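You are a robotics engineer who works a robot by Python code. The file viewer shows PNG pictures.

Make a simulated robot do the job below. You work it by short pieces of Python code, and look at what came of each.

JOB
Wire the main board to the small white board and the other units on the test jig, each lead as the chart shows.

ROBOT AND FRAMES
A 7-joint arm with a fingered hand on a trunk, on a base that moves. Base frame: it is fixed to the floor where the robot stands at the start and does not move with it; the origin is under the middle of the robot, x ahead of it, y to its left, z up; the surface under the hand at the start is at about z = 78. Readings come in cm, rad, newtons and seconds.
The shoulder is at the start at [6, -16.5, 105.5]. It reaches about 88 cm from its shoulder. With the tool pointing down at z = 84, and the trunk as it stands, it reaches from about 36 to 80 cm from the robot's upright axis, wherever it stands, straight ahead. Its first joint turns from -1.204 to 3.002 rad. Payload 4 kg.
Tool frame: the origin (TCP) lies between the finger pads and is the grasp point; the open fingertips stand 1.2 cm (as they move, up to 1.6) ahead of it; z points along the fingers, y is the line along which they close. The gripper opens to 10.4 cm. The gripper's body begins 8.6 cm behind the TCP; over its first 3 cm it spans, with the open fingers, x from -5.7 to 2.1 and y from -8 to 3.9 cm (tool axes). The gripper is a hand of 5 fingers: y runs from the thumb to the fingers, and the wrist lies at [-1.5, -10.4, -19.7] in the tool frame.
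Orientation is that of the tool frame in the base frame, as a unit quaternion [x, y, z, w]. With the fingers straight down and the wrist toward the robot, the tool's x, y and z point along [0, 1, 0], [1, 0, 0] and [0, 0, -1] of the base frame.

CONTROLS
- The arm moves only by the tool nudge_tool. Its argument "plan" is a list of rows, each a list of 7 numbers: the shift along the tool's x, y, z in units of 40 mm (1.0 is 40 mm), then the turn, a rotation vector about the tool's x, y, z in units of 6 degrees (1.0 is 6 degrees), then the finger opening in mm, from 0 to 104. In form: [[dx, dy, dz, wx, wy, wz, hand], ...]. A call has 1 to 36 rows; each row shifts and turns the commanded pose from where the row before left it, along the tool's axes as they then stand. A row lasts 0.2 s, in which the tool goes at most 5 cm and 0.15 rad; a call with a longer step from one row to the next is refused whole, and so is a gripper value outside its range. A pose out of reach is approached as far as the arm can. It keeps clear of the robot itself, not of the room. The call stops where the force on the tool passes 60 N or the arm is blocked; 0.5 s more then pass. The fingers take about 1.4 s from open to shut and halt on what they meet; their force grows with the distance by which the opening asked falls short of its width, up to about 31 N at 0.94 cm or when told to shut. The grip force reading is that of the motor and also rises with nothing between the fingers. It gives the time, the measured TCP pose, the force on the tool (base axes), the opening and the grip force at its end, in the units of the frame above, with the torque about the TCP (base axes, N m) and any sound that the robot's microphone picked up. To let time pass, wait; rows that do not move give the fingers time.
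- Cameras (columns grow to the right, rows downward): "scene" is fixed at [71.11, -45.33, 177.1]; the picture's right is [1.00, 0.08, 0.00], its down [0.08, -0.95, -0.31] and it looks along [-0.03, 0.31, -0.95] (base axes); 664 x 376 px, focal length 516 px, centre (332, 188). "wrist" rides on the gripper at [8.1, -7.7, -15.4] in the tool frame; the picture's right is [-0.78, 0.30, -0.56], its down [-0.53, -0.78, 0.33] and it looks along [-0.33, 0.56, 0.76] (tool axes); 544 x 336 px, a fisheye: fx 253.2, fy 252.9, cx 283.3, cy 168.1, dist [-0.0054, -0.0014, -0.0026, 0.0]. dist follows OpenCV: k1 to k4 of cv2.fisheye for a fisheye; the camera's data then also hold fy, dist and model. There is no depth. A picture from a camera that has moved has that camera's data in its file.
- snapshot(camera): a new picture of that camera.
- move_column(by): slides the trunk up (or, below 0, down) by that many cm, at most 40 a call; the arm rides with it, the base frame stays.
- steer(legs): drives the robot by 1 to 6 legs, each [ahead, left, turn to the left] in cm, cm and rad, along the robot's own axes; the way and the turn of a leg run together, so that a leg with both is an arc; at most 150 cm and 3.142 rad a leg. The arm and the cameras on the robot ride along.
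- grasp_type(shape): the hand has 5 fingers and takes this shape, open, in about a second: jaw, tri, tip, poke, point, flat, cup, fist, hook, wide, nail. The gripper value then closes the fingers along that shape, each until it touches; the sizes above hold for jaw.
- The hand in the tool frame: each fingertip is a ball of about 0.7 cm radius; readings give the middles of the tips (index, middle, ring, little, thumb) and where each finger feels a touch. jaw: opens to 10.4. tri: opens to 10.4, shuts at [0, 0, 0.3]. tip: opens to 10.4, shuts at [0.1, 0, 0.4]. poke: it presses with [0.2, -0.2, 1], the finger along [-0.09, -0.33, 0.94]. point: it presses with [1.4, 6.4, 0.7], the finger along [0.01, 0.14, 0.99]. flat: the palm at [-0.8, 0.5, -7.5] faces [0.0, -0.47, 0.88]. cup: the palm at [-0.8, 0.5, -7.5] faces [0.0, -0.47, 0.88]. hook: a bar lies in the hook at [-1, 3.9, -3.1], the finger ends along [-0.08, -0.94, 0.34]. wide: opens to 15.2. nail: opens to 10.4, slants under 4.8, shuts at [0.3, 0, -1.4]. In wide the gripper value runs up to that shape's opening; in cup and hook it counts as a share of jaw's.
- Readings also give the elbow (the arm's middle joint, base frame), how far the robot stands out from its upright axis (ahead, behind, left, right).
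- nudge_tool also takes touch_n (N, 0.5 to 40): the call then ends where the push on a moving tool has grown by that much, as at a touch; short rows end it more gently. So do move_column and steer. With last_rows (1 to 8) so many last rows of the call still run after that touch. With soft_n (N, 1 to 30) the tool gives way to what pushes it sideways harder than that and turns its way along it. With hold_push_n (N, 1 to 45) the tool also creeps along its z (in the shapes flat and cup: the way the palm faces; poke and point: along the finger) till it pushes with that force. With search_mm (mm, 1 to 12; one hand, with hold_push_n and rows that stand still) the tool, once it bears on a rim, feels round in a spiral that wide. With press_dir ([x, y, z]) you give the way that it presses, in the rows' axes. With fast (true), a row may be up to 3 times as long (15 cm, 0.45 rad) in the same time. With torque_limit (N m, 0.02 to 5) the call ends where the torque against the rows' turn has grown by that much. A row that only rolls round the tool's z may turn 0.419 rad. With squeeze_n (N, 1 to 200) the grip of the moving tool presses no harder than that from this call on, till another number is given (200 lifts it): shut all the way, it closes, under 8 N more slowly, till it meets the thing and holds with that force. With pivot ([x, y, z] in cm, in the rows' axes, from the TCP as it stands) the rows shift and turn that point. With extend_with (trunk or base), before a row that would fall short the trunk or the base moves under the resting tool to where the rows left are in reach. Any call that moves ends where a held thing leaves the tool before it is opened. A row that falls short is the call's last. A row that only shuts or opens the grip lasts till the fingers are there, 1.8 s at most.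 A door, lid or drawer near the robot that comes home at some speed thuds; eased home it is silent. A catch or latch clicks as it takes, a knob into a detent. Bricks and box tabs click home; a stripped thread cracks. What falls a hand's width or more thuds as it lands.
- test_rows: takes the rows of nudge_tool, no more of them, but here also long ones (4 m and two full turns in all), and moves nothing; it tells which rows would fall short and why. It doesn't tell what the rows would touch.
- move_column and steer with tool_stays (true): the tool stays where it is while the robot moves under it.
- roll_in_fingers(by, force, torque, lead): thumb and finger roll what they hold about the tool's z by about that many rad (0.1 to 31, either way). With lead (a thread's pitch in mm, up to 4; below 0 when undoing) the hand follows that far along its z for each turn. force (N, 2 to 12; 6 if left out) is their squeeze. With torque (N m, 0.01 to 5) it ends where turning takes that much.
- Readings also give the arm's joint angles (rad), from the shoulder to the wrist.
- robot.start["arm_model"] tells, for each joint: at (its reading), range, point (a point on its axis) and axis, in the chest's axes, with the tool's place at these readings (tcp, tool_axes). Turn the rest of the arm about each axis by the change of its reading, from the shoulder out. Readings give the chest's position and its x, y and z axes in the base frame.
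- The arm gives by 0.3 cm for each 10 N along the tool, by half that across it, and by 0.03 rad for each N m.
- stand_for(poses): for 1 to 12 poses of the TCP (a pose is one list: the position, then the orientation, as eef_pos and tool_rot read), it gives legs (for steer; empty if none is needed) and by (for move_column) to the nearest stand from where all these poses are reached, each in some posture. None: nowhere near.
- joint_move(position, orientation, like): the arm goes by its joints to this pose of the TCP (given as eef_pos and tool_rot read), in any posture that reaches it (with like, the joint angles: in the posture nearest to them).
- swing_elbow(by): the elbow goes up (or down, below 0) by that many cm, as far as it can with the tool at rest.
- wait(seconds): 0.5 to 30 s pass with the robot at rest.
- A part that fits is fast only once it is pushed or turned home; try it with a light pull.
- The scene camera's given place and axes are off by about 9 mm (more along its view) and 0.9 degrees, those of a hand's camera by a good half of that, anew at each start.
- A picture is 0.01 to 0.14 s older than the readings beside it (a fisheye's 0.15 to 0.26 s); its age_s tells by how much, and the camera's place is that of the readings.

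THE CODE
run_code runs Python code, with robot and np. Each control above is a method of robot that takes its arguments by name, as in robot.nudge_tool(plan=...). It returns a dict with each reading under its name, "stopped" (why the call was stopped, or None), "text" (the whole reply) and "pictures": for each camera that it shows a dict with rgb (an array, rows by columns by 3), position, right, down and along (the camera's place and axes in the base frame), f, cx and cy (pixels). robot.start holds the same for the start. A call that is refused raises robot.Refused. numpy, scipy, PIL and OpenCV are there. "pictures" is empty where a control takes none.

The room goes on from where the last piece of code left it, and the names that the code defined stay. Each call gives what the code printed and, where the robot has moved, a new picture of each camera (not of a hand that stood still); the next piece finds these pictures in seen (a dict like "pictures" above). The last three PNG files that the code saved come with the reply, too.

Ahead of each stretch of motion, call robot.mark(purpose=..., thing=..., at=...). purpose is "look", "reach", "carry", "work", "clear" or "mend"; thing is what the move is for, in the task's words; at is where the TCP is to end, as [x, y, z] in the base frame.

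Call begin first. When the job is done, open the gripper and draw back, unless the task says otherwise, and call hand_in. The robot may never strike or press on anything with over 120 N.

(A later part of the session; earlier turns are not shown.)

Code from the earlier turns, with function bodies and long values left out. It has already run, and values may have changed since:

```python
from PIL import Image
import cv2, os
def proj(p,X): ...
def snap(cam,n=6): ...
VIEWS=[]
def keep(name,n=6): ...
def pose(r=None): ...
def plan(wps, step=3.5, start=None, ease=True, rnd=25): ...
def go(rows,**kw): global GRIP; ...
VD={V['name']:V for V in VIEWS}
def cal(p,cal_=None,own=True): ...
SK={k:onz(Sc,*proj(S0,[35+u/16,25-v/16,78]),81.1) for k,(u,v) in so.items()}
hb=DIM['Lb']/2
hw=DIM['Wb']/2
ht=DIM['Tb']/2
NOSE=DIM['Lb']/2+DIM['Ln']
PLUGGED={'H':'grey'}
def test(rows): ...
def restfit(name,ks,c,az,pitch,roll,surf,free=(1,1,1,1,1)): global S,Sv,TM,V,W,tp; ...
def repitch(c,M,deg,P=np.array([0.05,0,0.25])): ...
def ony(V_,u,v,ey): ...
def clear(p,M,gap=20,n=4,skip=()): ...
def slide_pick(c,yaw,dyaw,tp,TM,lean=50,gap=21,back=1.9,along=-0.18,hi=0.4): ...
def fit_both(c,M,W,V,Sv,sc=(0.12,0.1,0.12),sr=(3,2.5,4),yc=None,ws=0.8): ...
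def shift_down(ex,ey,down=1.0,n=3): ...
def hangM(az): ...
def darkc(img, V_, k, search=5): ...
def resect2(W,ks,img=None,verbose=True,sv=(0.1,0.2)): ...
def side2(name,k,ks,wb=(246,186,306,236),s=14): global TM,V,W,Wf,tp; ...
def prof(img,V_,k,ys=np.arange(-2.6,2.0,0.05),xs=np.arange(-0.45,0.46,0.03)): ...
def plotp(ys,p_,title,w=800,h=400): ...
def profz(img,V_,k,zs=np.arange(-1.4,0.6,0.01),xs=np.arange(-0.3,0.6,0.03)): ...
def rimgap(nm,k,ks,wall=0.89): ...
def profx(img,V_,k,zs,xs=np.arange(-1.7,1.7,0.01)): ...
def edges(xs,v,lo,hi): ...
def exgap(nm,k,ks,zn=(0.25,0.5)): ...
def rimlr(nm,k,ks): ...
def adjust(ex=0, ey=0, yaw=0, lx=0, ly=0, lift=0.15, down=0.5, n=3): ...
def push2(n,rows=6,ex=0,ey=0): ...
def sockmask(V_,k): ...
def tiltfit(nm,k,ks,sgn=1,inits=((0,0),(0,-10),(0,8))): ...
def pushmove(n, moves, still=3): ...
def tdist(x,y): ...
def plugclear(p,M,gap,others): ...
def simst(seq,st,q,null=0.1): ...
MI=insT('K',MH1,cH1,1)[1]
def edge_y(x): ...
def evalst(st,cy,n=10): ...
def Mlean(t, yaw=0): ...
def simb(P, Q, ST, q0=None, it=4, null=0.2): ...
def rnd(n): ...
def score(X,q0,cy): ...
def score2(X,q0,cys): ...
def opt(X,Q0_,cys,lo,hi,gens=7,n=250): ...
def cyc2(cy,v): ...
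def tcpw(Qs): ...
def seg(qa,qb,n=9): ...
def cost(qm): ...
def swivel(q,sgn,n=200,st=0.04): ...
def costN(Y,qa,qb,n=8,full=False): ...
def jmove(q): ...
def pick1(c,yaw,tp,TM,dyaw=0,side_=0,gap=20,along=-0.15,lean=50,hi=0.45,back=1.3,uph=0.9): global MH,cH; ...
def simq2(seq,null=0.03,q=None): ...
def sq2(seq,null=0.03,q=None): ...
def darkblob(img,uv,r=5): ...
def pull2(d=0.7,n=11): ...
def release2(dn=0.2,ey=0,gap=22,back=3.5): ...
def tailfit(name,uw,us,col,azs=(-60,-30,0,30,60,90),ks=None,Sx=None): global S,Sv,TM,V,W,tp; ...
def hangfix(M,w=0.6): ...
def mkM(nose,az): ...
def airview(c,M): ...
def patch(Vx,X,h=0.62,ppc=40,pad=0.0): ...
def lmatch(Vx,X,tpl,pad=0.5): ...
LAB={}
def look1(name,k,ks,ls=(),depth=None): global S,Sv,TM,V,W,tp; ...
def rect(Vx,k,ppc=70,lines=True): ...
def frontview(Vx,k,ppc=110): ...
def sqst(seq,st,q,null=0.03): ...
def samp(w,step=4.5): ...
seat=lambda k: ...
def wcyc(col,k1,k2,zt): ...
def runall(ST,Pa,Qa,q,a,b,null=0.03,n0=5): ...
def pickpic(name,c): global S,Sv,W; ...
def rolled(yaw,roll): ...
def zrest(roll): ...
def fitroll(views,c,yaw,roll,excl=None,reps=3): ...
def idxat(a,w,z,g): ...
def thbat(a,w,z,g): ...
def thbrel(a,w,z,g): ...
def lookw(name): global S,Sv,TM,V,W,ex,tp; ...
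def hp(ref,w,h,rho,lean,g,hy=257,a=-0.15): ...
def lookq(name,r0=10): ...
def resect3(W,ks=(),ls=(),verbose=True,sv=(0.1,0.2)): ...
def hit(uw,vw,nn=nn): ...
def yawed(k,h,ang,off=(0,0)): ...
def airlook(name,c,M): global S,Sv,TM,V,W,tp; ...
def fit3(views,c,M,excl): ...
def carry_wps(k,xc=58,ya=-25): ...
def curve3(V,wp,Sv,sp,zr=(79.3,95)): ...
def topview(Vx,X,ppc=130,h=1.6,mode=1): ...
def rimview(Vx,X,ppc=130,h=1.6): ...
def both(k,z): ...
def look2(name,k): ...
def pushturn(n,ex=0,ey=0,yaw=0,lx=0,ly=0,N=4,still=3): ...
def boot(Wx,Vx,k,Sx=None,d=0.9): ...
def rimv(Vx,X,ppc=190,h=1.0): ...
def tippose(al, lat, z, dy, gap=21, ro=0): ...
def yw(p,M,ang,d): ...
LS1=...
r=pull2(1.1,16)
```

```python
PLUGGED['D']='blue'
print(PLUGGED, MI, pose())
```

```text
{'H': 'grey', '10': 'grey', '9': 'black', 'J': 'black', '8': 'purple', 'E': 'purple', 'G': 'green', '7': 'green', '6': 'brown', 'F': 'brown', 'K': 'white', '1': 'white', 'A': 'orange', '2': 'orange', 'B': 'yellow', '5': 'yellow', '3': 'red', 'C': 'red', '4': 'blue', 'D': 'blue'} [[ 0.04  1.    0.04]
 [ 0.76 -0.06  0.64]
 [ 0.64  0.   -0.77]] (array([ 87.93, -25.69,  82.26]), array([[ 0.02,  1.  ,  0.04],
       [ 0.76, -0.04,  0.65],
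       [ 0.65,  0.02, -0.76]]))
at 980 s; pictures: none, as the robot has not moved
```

```python
rows0,st,wb=release2(0.3,0,21,4)
END=np.array([87.5,-38.5,91.0])
rowsB,seqB=plan(wb+[(END,st[1],70)],step=2.5,start=st)
print(len(rowsB),test(rows0+rowsB))
for P,N,g in seqB: print(np.round(P,1),round(g),clear(P,N,g,3,skip=('D','PD','bD')))
print(clear(st[0],st[1],21,5))
```

```text
9 True
[ 87.9 -26.2  82.6] 21 [(0.8, 'SD', 'thbtip'), (0.92, 'keyb', 'nail'), (1.34, 'btn4', 'nail')]
[ 87.8 -27.2  83.7] 21 [(1.85, 'SD', 'nail'), (2.05, 'keyb', 'nail'), (2.48, 'btn4', 'nail')]
[ 87.8 -28.8  85.1] 23 [(3.75, 'keyb', 'nail'), (3.89, 'SD', 'nail'), (4.1, 'PE', 'idxtip')]
[ 87.7 -30.7  86.4] 33 [(5.74, 'keyb', 'nail'), (5.81, 'PE', 'idxtip'), (5.82, 'bE', 'idxtip')]
[ 87.6 -32.7  87.6] 42 [(7.73, 'bE', 'idxtip'), (7.82, 'PE', 'idxtip'), (7.86, 'keyb', 'nail')]
[ 87.6 -34.6  88.7] 51 [(9.0, 'jig', 'idxtip'), (9.0, 'main', 'idxtip'), (9.0, 'table', 'idxtip')]
[ 87.5 -36.5  89.8] 61 [(9.0, 'jig', 'idxtip'), (9.0, 'main', 'idxtip'), (9.0, 'table', 'idxtip')]
[ 87.5 -37.8  90.6] 67 [(9.0, 'jig', 'idxtip'), (9.0, 'main', 'idxtip'), (9.0, 'table', 'idxtip')]
[ 87.5 -38.5  91. ] 70 [(9.0, 'jig', 'idxtip'), (9.0, 'main', 'idxtip'), (9.0, 'table', 'idxtip')]
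[(0.32, 'keyb', 'nail'), (0.33, 'PD', 'thbtip'), (0.37, 'SD', 'thbtip'), (0.93, 'bD', 'thbtip'), (0.99, 'btn4', 'thbtip')]
at 980 s; pictures: scene, wrist
```

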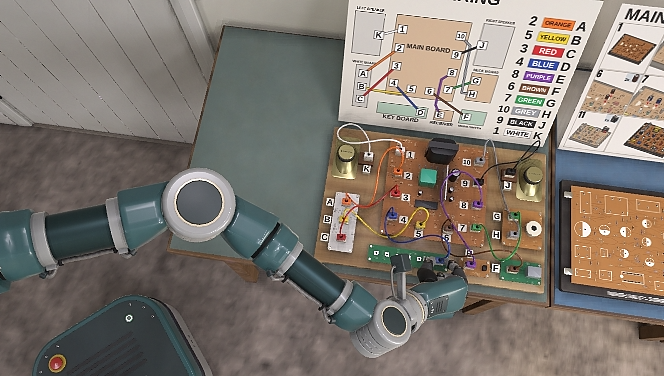

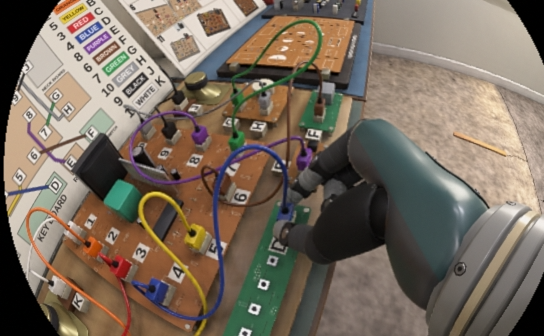

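```python
robot.mark(purpose="clear", thing="blue lead's plug in socket D", at=[87.5,-38.5,91.0])
r=go(rows0)
print(r['finger_gap'], r.get('touch'))
if r['finger_gap']>1.7 and not r['stopped']:
    p0,M0=pose()
    rowsB,seqB=plan([(p0-M0[:,2]*4,M0,21),(END,M0,70)],step=2.5)
    r=go(rowsB)
print(r['text'][:600])
```

```text
t 981.3 p [88.1, -25.63, 81.98] F [1.0, -0.8, 0.3] grip 0.0 q [2.4, 1.87, 1.02, 0.96, -0.51, -1.07, -0.69]  
1.89 None
t 983.6 p [87.39, -38.59, 91.0] F [-0.5, -0.6, -0.6] grip 0.0 q [2.12, 2.01, 0.99, 1.06, -0.39, -1.42, -0.58]  
t: 983.6
eef_pos: [87.39, -38.59, 91.0]
tool_rot: [0.674, 0.651, 0.259, -0.234]
wrist_force: [-0.5, -0.6, -0.6]
wrist_torque: [0.02, 0.0, 0.03]
finger_gap: 6.87
grip_force: 0.0
shape: tip
fingertips: [[0.04, 4.25, 0.5], [-0.89, -0.41, -4.74], [-2.47, -0.72, -5.51], [-3.57, -0.9, -6.19], [0.02, -4.24, 0.32]]
joint angles: [2.122, 2.011, 0.988, 1.056, -0.394, -1.424, -0.578]
elbow: [51.22, -31.67, 107.27]
joints allow a turn about the tool's z of: [1.396, -0.698]
trunk travel left (down, up): [-63.9, 27.1]
robot x, y, heading: [9.44, -54.21, 2.247]
stands out: [24.0, 45.4, 24.0, 75.1]
chest posi
at 984 s; pictures: scene, wrist
```

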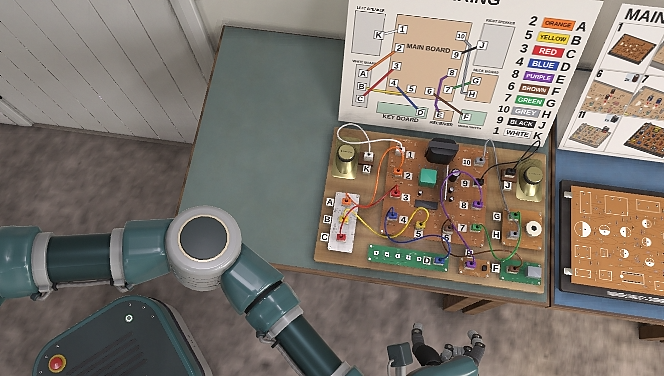

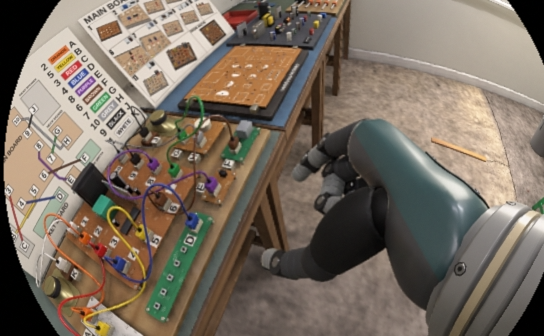

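```python
Ss=[robot.snapshot(camera='scene')['pictures']['scene']['rgb'].astype(np.float32) for _ in range(8)]
Ws=[robot.snapshot(camera='wrist')['pictures']['wrist']['rgb'].astype(np.float32) for _ in range(8)]
Sm=np.mean(Ss,0); Wm=np.mean(Ws,0)
def big(a,s): return cv2.resize(np.clip(a,0,255).astype(np.uint8),None,fx=s,fy=s,interpolation=cv2.INTER_CUBIC)
Image.fromarray(big(Sm[115:300,308:560],7)).save('f1.png')
Image.fromarray(big(Sm[0:130,335:610],6)).save('f2.png')
Image.fromarray(big(Wm[85:336,30:280],6)).save('f3.png')
```

```text
at 984 s; pictures: f1.png, f2.png, f3.png
```

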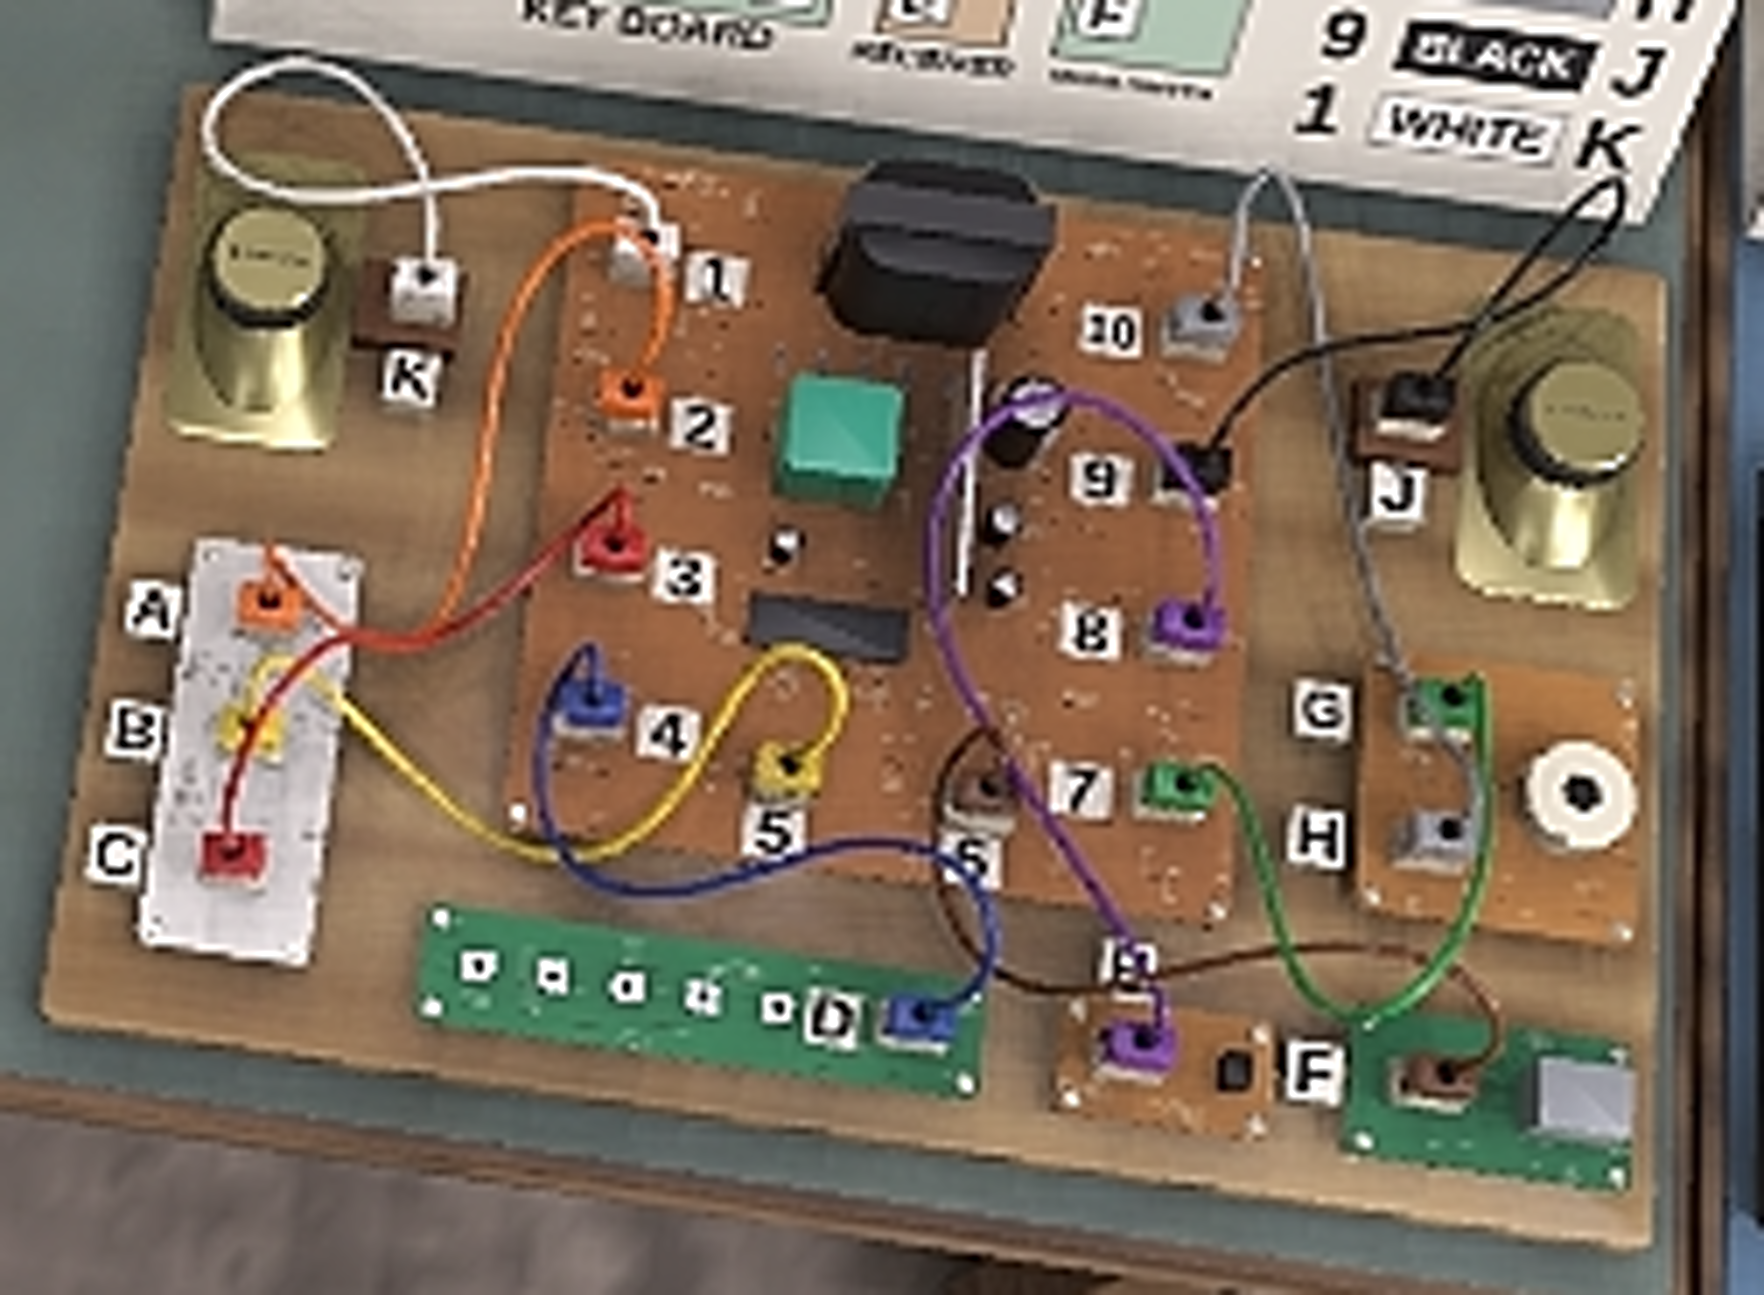

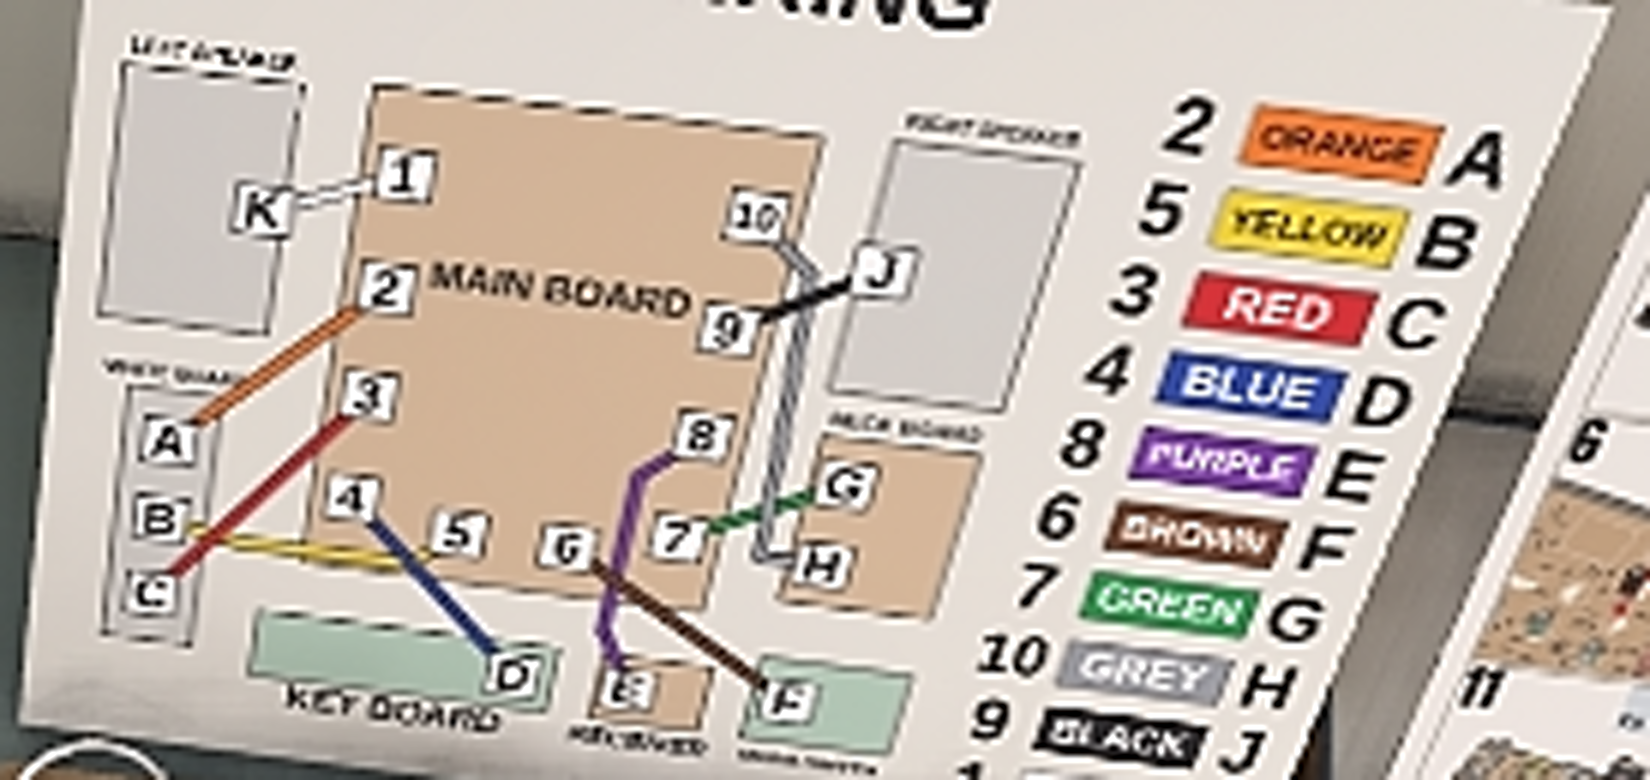

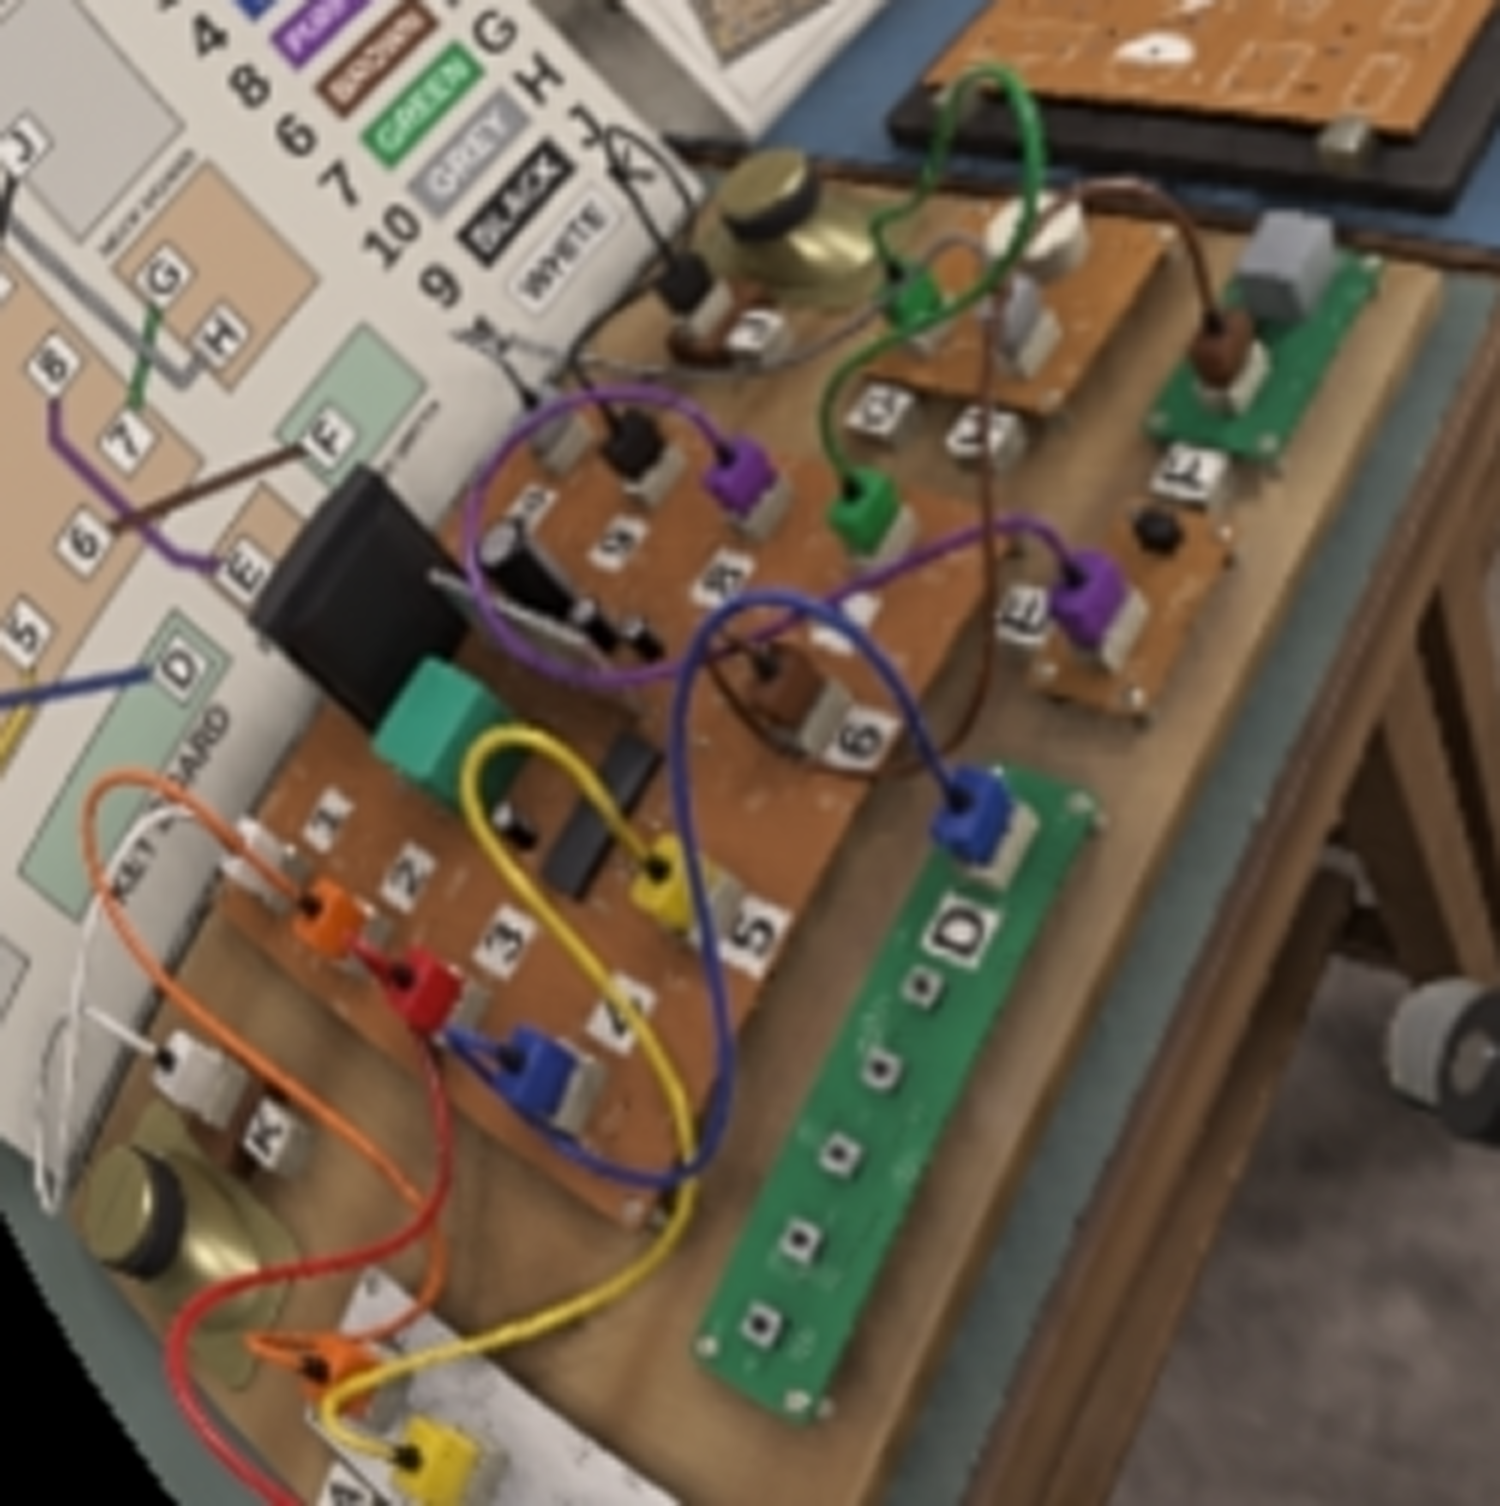

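```python
W=keep('final',16); S=snap('scene',12); Sv=cal(S)
V=resect3(W,[],['1','2','3','4','5','6','8','9','G','H','F','D','E','J','K'] if all(k in LAB for k in ['6','E','J','K']) else LS1,verbose=True); V['rgb']=W['rgb']
ks=['1','2','3','4','5','6','7','8','9','10','D','E','F','G','H','J','K','B']
ims=[frontview(V,k) for k in ks]
Image.fromarray(np.vstack([np.hstack(ims[i:i+6]) for i in (0,6,12)])).save('f1.png')
for k in ks+['A','C']:
    try: boot(W,V,k)
    except Exception as e: print(k,'n/a')
```

```text
resect3  L1(0.91) L2(0.86) L3(0.84) L4(0.82) L5(0.90) L7(0.71) L8(0.80) L9(0.85) LG(0.72) LH(0.63) LF(0.82) LD(0.74) res [0.1 0.1 0.1 0.7 0.2 0.2 0.1 0.4]
1 boot ex -0.29 ey -0.20 z 1.73 [ 0.7 -2.  -1.8  0.1]  on plane: wrist -0.66 0.25 scene 0.09 0.04
2 boot ex -0.02 ey -0.20 z 1.67 [ 0. -0. -0.  0.]  on plane: wrist -0.04 0.21 scene 0.01 -0.08
3 boot ex -0.03 ey -0.28 z 1.78 [ 0.1 -0.2 -0.2  0. ]  on plane: wrist -0.08 0.20 scene 0.03 -0.13
4 boot ex -0.17 ey -0.15 z 1.71 [-0.  0.  0. -0.]  on plane: wrist -0.18 0.19 scene -0.15 -0.05
5 boot ex -0.04 ey -0.10 z 1.57 [-0.1  0.1  0.1  0. ]  on plane: wrist 0.02 0.10 scene -0.04 -0.04
6 boot ex -0.19 ey -0.12 z 1.84 [-0.2  0.2  0.2  0.1]  on plane: wrist 0.02 0.33 scene -0.14 0.03
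7 boot ex -0.06 ey -0.25 z 1.77 [-0.1  0.   0.   0. ]  on plane: wrist 0.19 0.14 scene 0.04 -0.13
8 boot ex -0.06 ey -0.13 z 1.71 [-0.1  0.1  0.1  0.1]  on plane: wrist 0.18 0.28 scene 0.01 0.01
9 boot ex 0.35 ey 0.80 z -0.15 [-0.1  0.1  0.2  0.1]  on plane: wrist -0.44 -1.08 scene -0.04 0.22
10 boot ex -0.04 ey -0.21 z 1.71 [-0.1  0.2  0.2  0.1]  on plane: wrist 0.21 0.33 scene 0.01 -0.04
D boot ex -0.10 ey -0.11 z 1.67 [-0.2  0.2  0.2  0.1]  on plane: wrist 0.04 0.10 scene -0.07 -0.03
E boot ex -0.17 ey -0.06 z 1.78 [-0.1  0.1  0.1  0.1]  on plane: wrist 0.08 0.23 scene -0.08 0.05
F boot ex -0.14 ey -0.07 z 1.70 [ 0. -0. -0. -0.]  on plane: wrist 0.15 0.17 scene -0.03 -0.00
G boot ex -0.15 ey -0.04 z 1.89 [-0.1  0.1  0.1  0.1]  on plane: wrist 0.33 0.54 scene -0.00 0.16
H boot ex -0.29 ey -0.19 z 2.25 [-0.  0.  0.  0.]  on plane: wrist 0.49 0.67 scene -0.01 0.07
J boot ex 0.62 ey 1.10 z -0.38 [-0.1  0.1  0.1  0. ]  on plane: wrist -0.71 -1.28 scene 0.07 0.37
K boot ex -0.01 ey -0.15 z 1.78 [-0.   0.1  0.1 -0. ]  on plane: wrist -0.12 0.46 scene -0.03 0.02
B boot ex -0.02 ey -0.12 z 1.66 [-0.  -0.1 -0.1  0. ]  on plane: wrist -0.15 0.14 scene -0.01 -0.02
A boot ex 0.01 ey -0.18 z 1.66 [-0.  -0.1 -0.1  0. ]  on plane: wrist -0.13 0.13 scene 0.01 -0.08
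C n/a
at 984 s; pictures: f1.png
```

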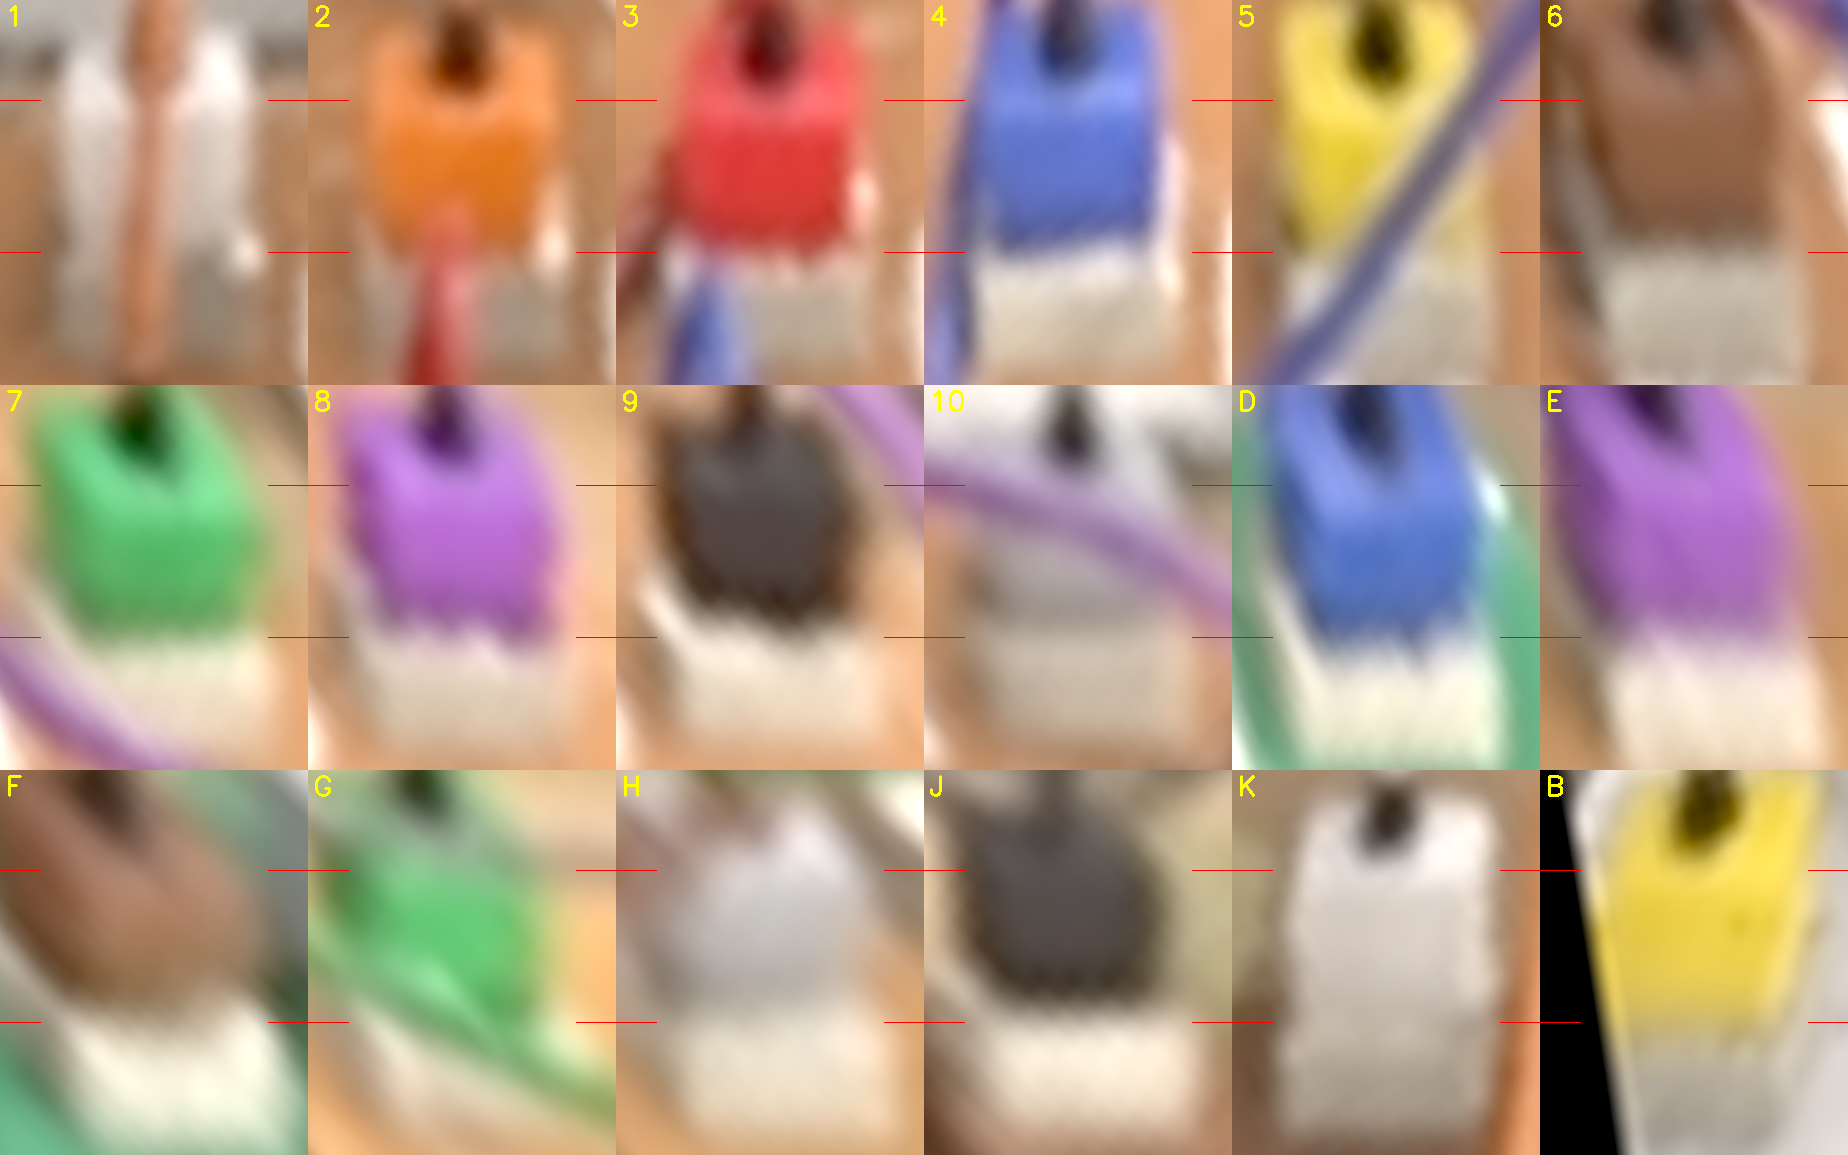

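```python
rows=[]
for nm in ['bD_pull','bD_p3']:
    Wx=VD[nm]; Vx=resect3(Wx,[],LS1,verbose=False); Vx['rgb']=Wx['rgb']
    rows.append(np.hstack([frontview(Vx,k) for k in ['G','H','J','9','7','F']]))
    for k in ['G','H','F','7','3','2','4']: boot(Wx,Vx,k)
Image.fromarray(np.vstack(rows)).save('f1.png')
```

```text
G boot ex -0.17 ey 0.02 z 1.84 [ 0.2 -0.  -0.1 -0.1]  on plane: wrist 0.47 0.47 scene -0.00 0.16
H boot ex -0.14 ey -0.02 z 1.73 [ 0.2  0.  -0.  -0.1]  on plane: wrist 0.36 0.26 scene -0.01 0.07
F boot ex -0.11 ey -0.02 z 1.61 [ 0.3  0.1  0.  -0.2]  on plane: wrist 0.25 0.09 scene -0.03 -0.00
7 boot ex -0.07 ey -0.19 z 1.70 [ 0.4 -0.1 -0.1 -0.2]  on plane: wrist 0.23 0.08 scene 0.04 -0.13
3 boot ex -0.03 ey -0.26 z 1.72 [ 0.1 -0.3 -0.1  0. ]  on plane: wrist -0.08 0.08 scene 0.03 -0.13
2 boot ex -0.02 ey -0.18 z 1.62 [ 0.  -0.1 -0.1  0. ]  on plane: wrist -0.05 0.15 scene 0.01 -0.08
4 boot ex -0.16 ey -0.11 z 1.59 [-0.   0.1  0.  -0. ]  on plane: wrist -0.17 0.05 scene -0.15 -0.05
G boot ex -0.14 ey 0.03 z 1.77 [ 0.1 -0.  -0.  -0. ]  on plane: wrist 0.40 0.41 scene -0.00 0.16
H boot ex -0.12 ey -0.00 z 1.67 [ 0.2  0.  -0.  -0.1]  on plane: wrist 0.29 0.22 scene -0.01 0.07
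F boot ex -0.12 ey -0.02 z 1.64 [ 0.4  0.1  0.  -0.2]  on plane: wrist 0.27 0.11 scene -0.03 -0.00
7 boot ex -0.06 ey -0.19 z 1.67 [ 0.3 -0.  -0.1 -0.2]  on plane: wrist 0.21 0.05 scene 0.04 -0.13
3 boot ex -0.03 ey -0.26 z 1.71 [ 0.1 -0.3 -0.1  0. ]  on plane: wrist -0.08 0.07 scene 0.03 -0.13
2 boot ex -0.02 ey -0.18 z 1.62 [ 0.  -0.1 -0.1  0. ]  on plane: wrist -0.05 0.14 scene 0.01 -0.08
4 boot ex -0.17 ey -0.13 z 1.63 [-0.  0.  0. -0.]  on plane: wrist -0.19 0.06 scene -0.15 -0.05
at 984 s; pictures: f1.png
```

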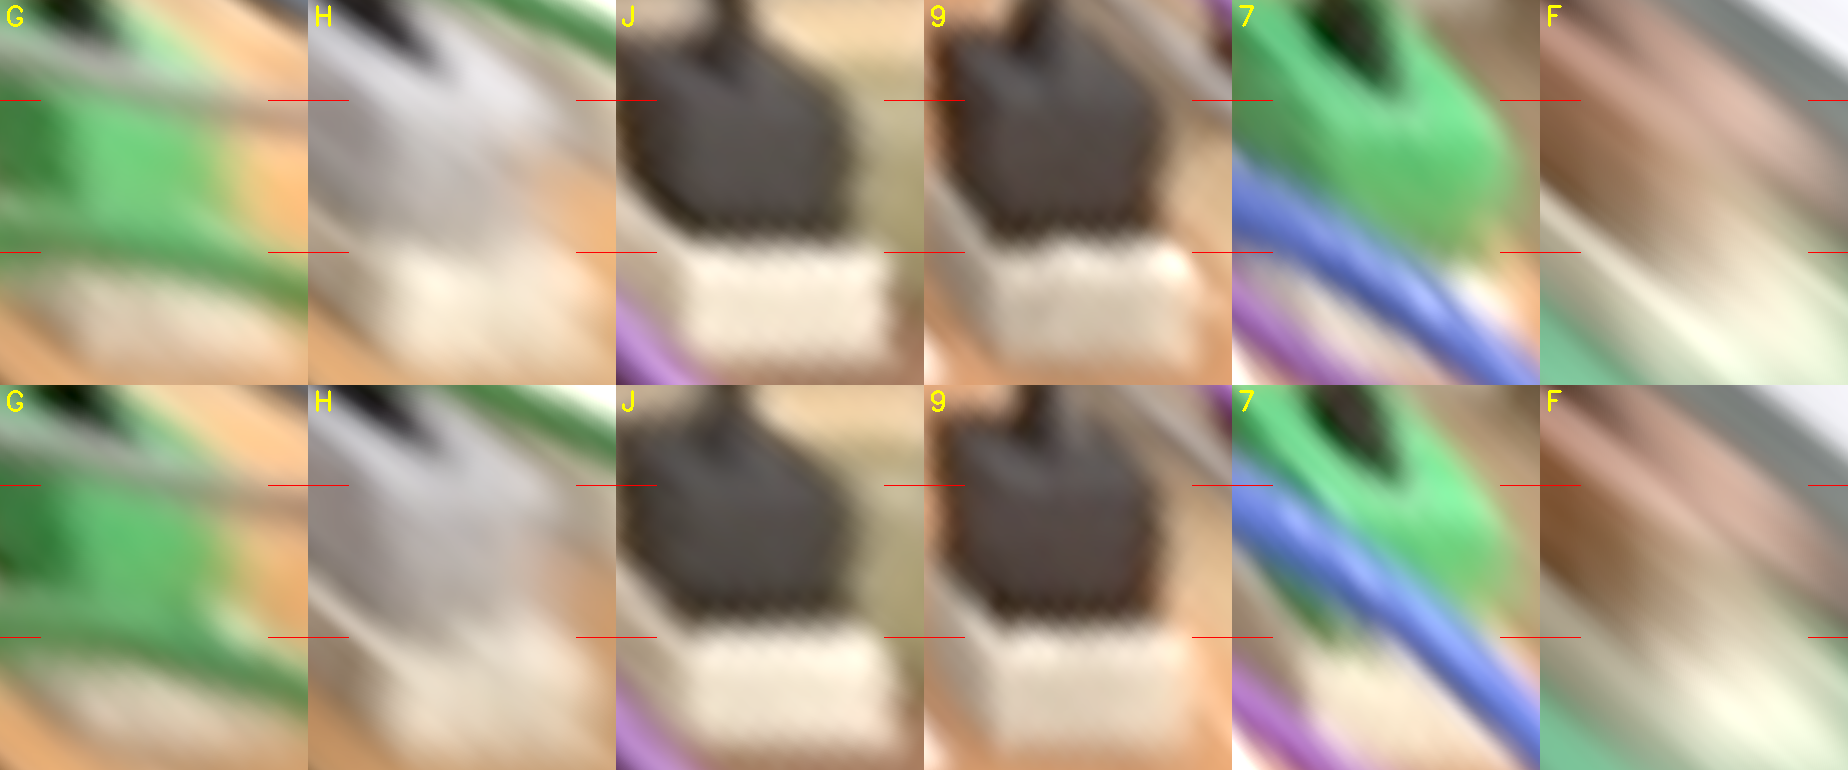

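```python
names=[(i,v.get('name'),np.round(v['tcp'],1)) for i,v in enumerate(VIEWS)]
for n in names[-45:]: print(n)
print(NOSE,hb,hw,ht)
```

```text
(272, 'rT0b', array([ 74.6, -37.4,  74.5]))
(273, 'tmp', array([ 74.4, -34.6,  71.4]))
(274, 'rT1', array([ 74.4, -34.6,  71.4]))
(275, 'rT2', array([ 73.6, -32.3,  70.8]))
(276, 'rT2b', array([ 73.6, -32.3,  70.8]))
(277, 'rT3', array([ 73.6, -32.5,  70.8]))
(278, 'rC_hover', array([ 69.7, -22.8,  83.9]))
(279, 'rC_low', array([ 69.8, -22.8,  82.8]))
(280, 'rC_p1', array([ 69.8, -22.8,  82.7]))
(281, 'rC_p2', array([ 69.8, -23. ,  82.7]))
(282, 'rC_p3', array([ 69.7, -22.8,  82.7]))
(283, 'rC_p4', array([ 69.8, -22.8,  82.6]))
(284, 'rC_p4b', array([ 69.8, -22.8,  82.6]))
(285, 'rC_p5', array([ 69.8, -22.7,  82.2]))
(286, 'rC_pull', array([ 69.8, -22.7,  82.4]))
(287, 'blue_far', array([ 69.8, -22.7,  82.4]))
(288, 'blue_hover', array([ 62.2, -19. ,  83.6]))
(289, 'blue_touch', array([ 62.4, -21.5,  79.6]))
(290, 'blue_swept', array([ 60.5, -21.6,  79.2]))
(291, 'blue_swept2', array([ 60.5, -21.6,  79.2]))
(292, 'blue_swept3', array([ 60.5, -21.6,  79.2]))
(293, 'blue_pick', array([ 60.5, -21.5,  79.2]))
(294, 'blue_closed', array([ 60.6, -21.7,  79.1]))
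(295, 'b4_hover', array([ 79.1, -18. ,  84.1]))
(296, 'b4_h2', array([ 79.2, -18.2,  83.7]))
(297, 'b4_h2b', array([ 79.2, -18.2,  83.7]))
(298, 'b4_h3', array([ 79.2, -18.2,  83.1]))
(299, 'b4_low', array([ 79.1, -18.4,  82.6]))
(300, 'b4_p1', array([ 79. , -18.2,  82.5]))
(301, 'b4_p2', array([ 79. , -18.3,  81.9]))
(302, 'b4_pull', array([ 79. , -18.3,  82.2]))
(303, 'bT0', array([ 75.1, -36.9,  70.8]))
(304, 'bT0b', array([ 75.1, -36.9,  70.8]))
(305, 'tmp', array([ 75.2, -34.1,  65.7]))
(306, 'bT1', array([ 75.2, -34.1,  65.7]))
(307, 'bT2', array([ 74.3, -32.1,  65.7]))
(308, 'bT3', array([ 74.5, -32. ,  65.7]))
(309, 'bD_hover', array([ 88. , -25.8,  83.8]))
(310, 'bD_low', array([ 88.1, -25.6,  82.8]))
(311, 'bD_p3', array([ 88. , -25.5,  82.6]))
(312, 'bD_p5', array([ 88. , -25.6,  82.7]))
(313, 'bD_p7', array([ 88. , -25.8,  82.5]))
(314, 'bD_p12', array([ 88. , -25.7,  82.1]))
(315, 'bD_pull', array([ 87.9, -25.7,  82.3]))
(316, 'final', array([ 87.4, -38.6,  91. ]))
1.4049999999999998 0.695 0.8 0.4
at 984 s; pictures: none, as the robot has not moved
```

```python
rows=[]
for i in [273,276,304,306,307,288]:
    Wx=VIEWS[i]; Vx=resect3(Wx,[],['1','2','3','4','5'],verbose=False); Vx['rgb']=Wx['rgb']
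    print(Wx['name'],np.round(Vx['position'],1),np.round(proj(Vx,SK['3']),0))
    rows.append(np.vstack([frontview(Vx,k) for k in ['2','3','4']]))
Image.fromarray(np.hstack(rows)).save('f1.png')
```

```text
tmp [ 67.4 -37.7  89.1] [163.  -5.]
rT2b [ 66.6 -35.9  88.5] [182.  -6.]
no landmarks  L1(0.51) L2(0.36) L3(0.23) L4(0.71) L5(0.47)
bT0b [ 66.9 -39.7  88.1] [67. 74.]
no landmarks  L1(0.00) L2(0.00) L3(0.00) L4(0.00) L5(0.00)
bT1 [ 67.9 -39.5  82.8] [148. -26.]
code316:3: RuntimeWarning: invalid value encountered in divide
  o=cv2.remap(Vx['rgb'].astype(np.float32),uv[...,0],uv[...,1],cv2.INTER_CUBIC); o=(255*np.clip(o/np.percentile(o,99.5),0,1)**0.7).astype(np.uint8)
code316:3: RuntimeWarning: invalid value encountered in cast
  o=cv2.remap(Vx['rgb'].astype(np.float32),uv[...,0],uv[...,1],cv2.INTER_CUBIC); o=(255*np.clip(o/np.percentile(o,99.5),0,1)**0.7).astype(np.uint8)
no landmarks  L1(0.00) L2(0.00) L3(0.00) L4(0.00) L5(0.00)
bT2 [ 67.1 -37.7  82.7] [171. -32.]
no landmarks  L1(0.00) L2(0.00) L3(0.24) L4(0.10) L5(0.24)
blue_hover [55.1 -1.3 87. ] [307.  28.]
at 984 s; pictures: f1.png
```

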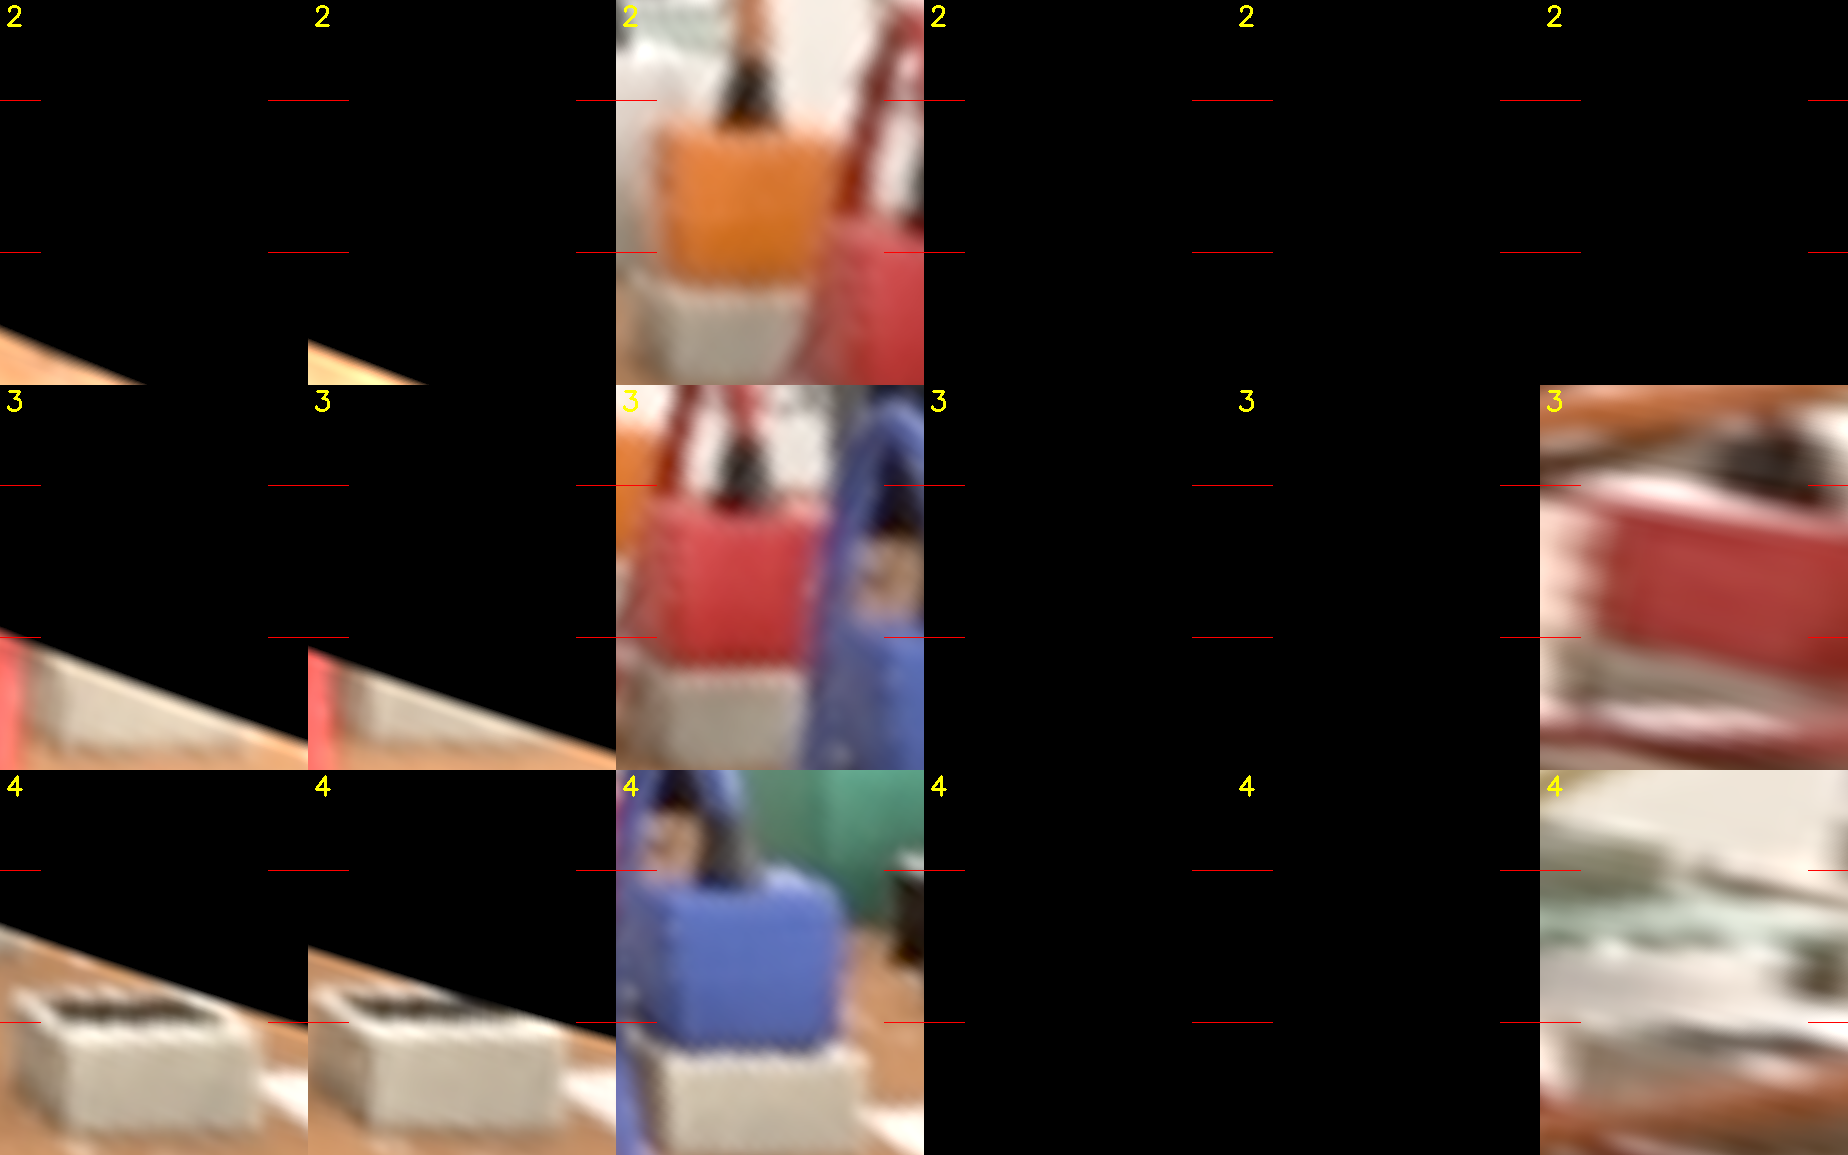

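Request:
hand_in()

```text
Handed in.
```

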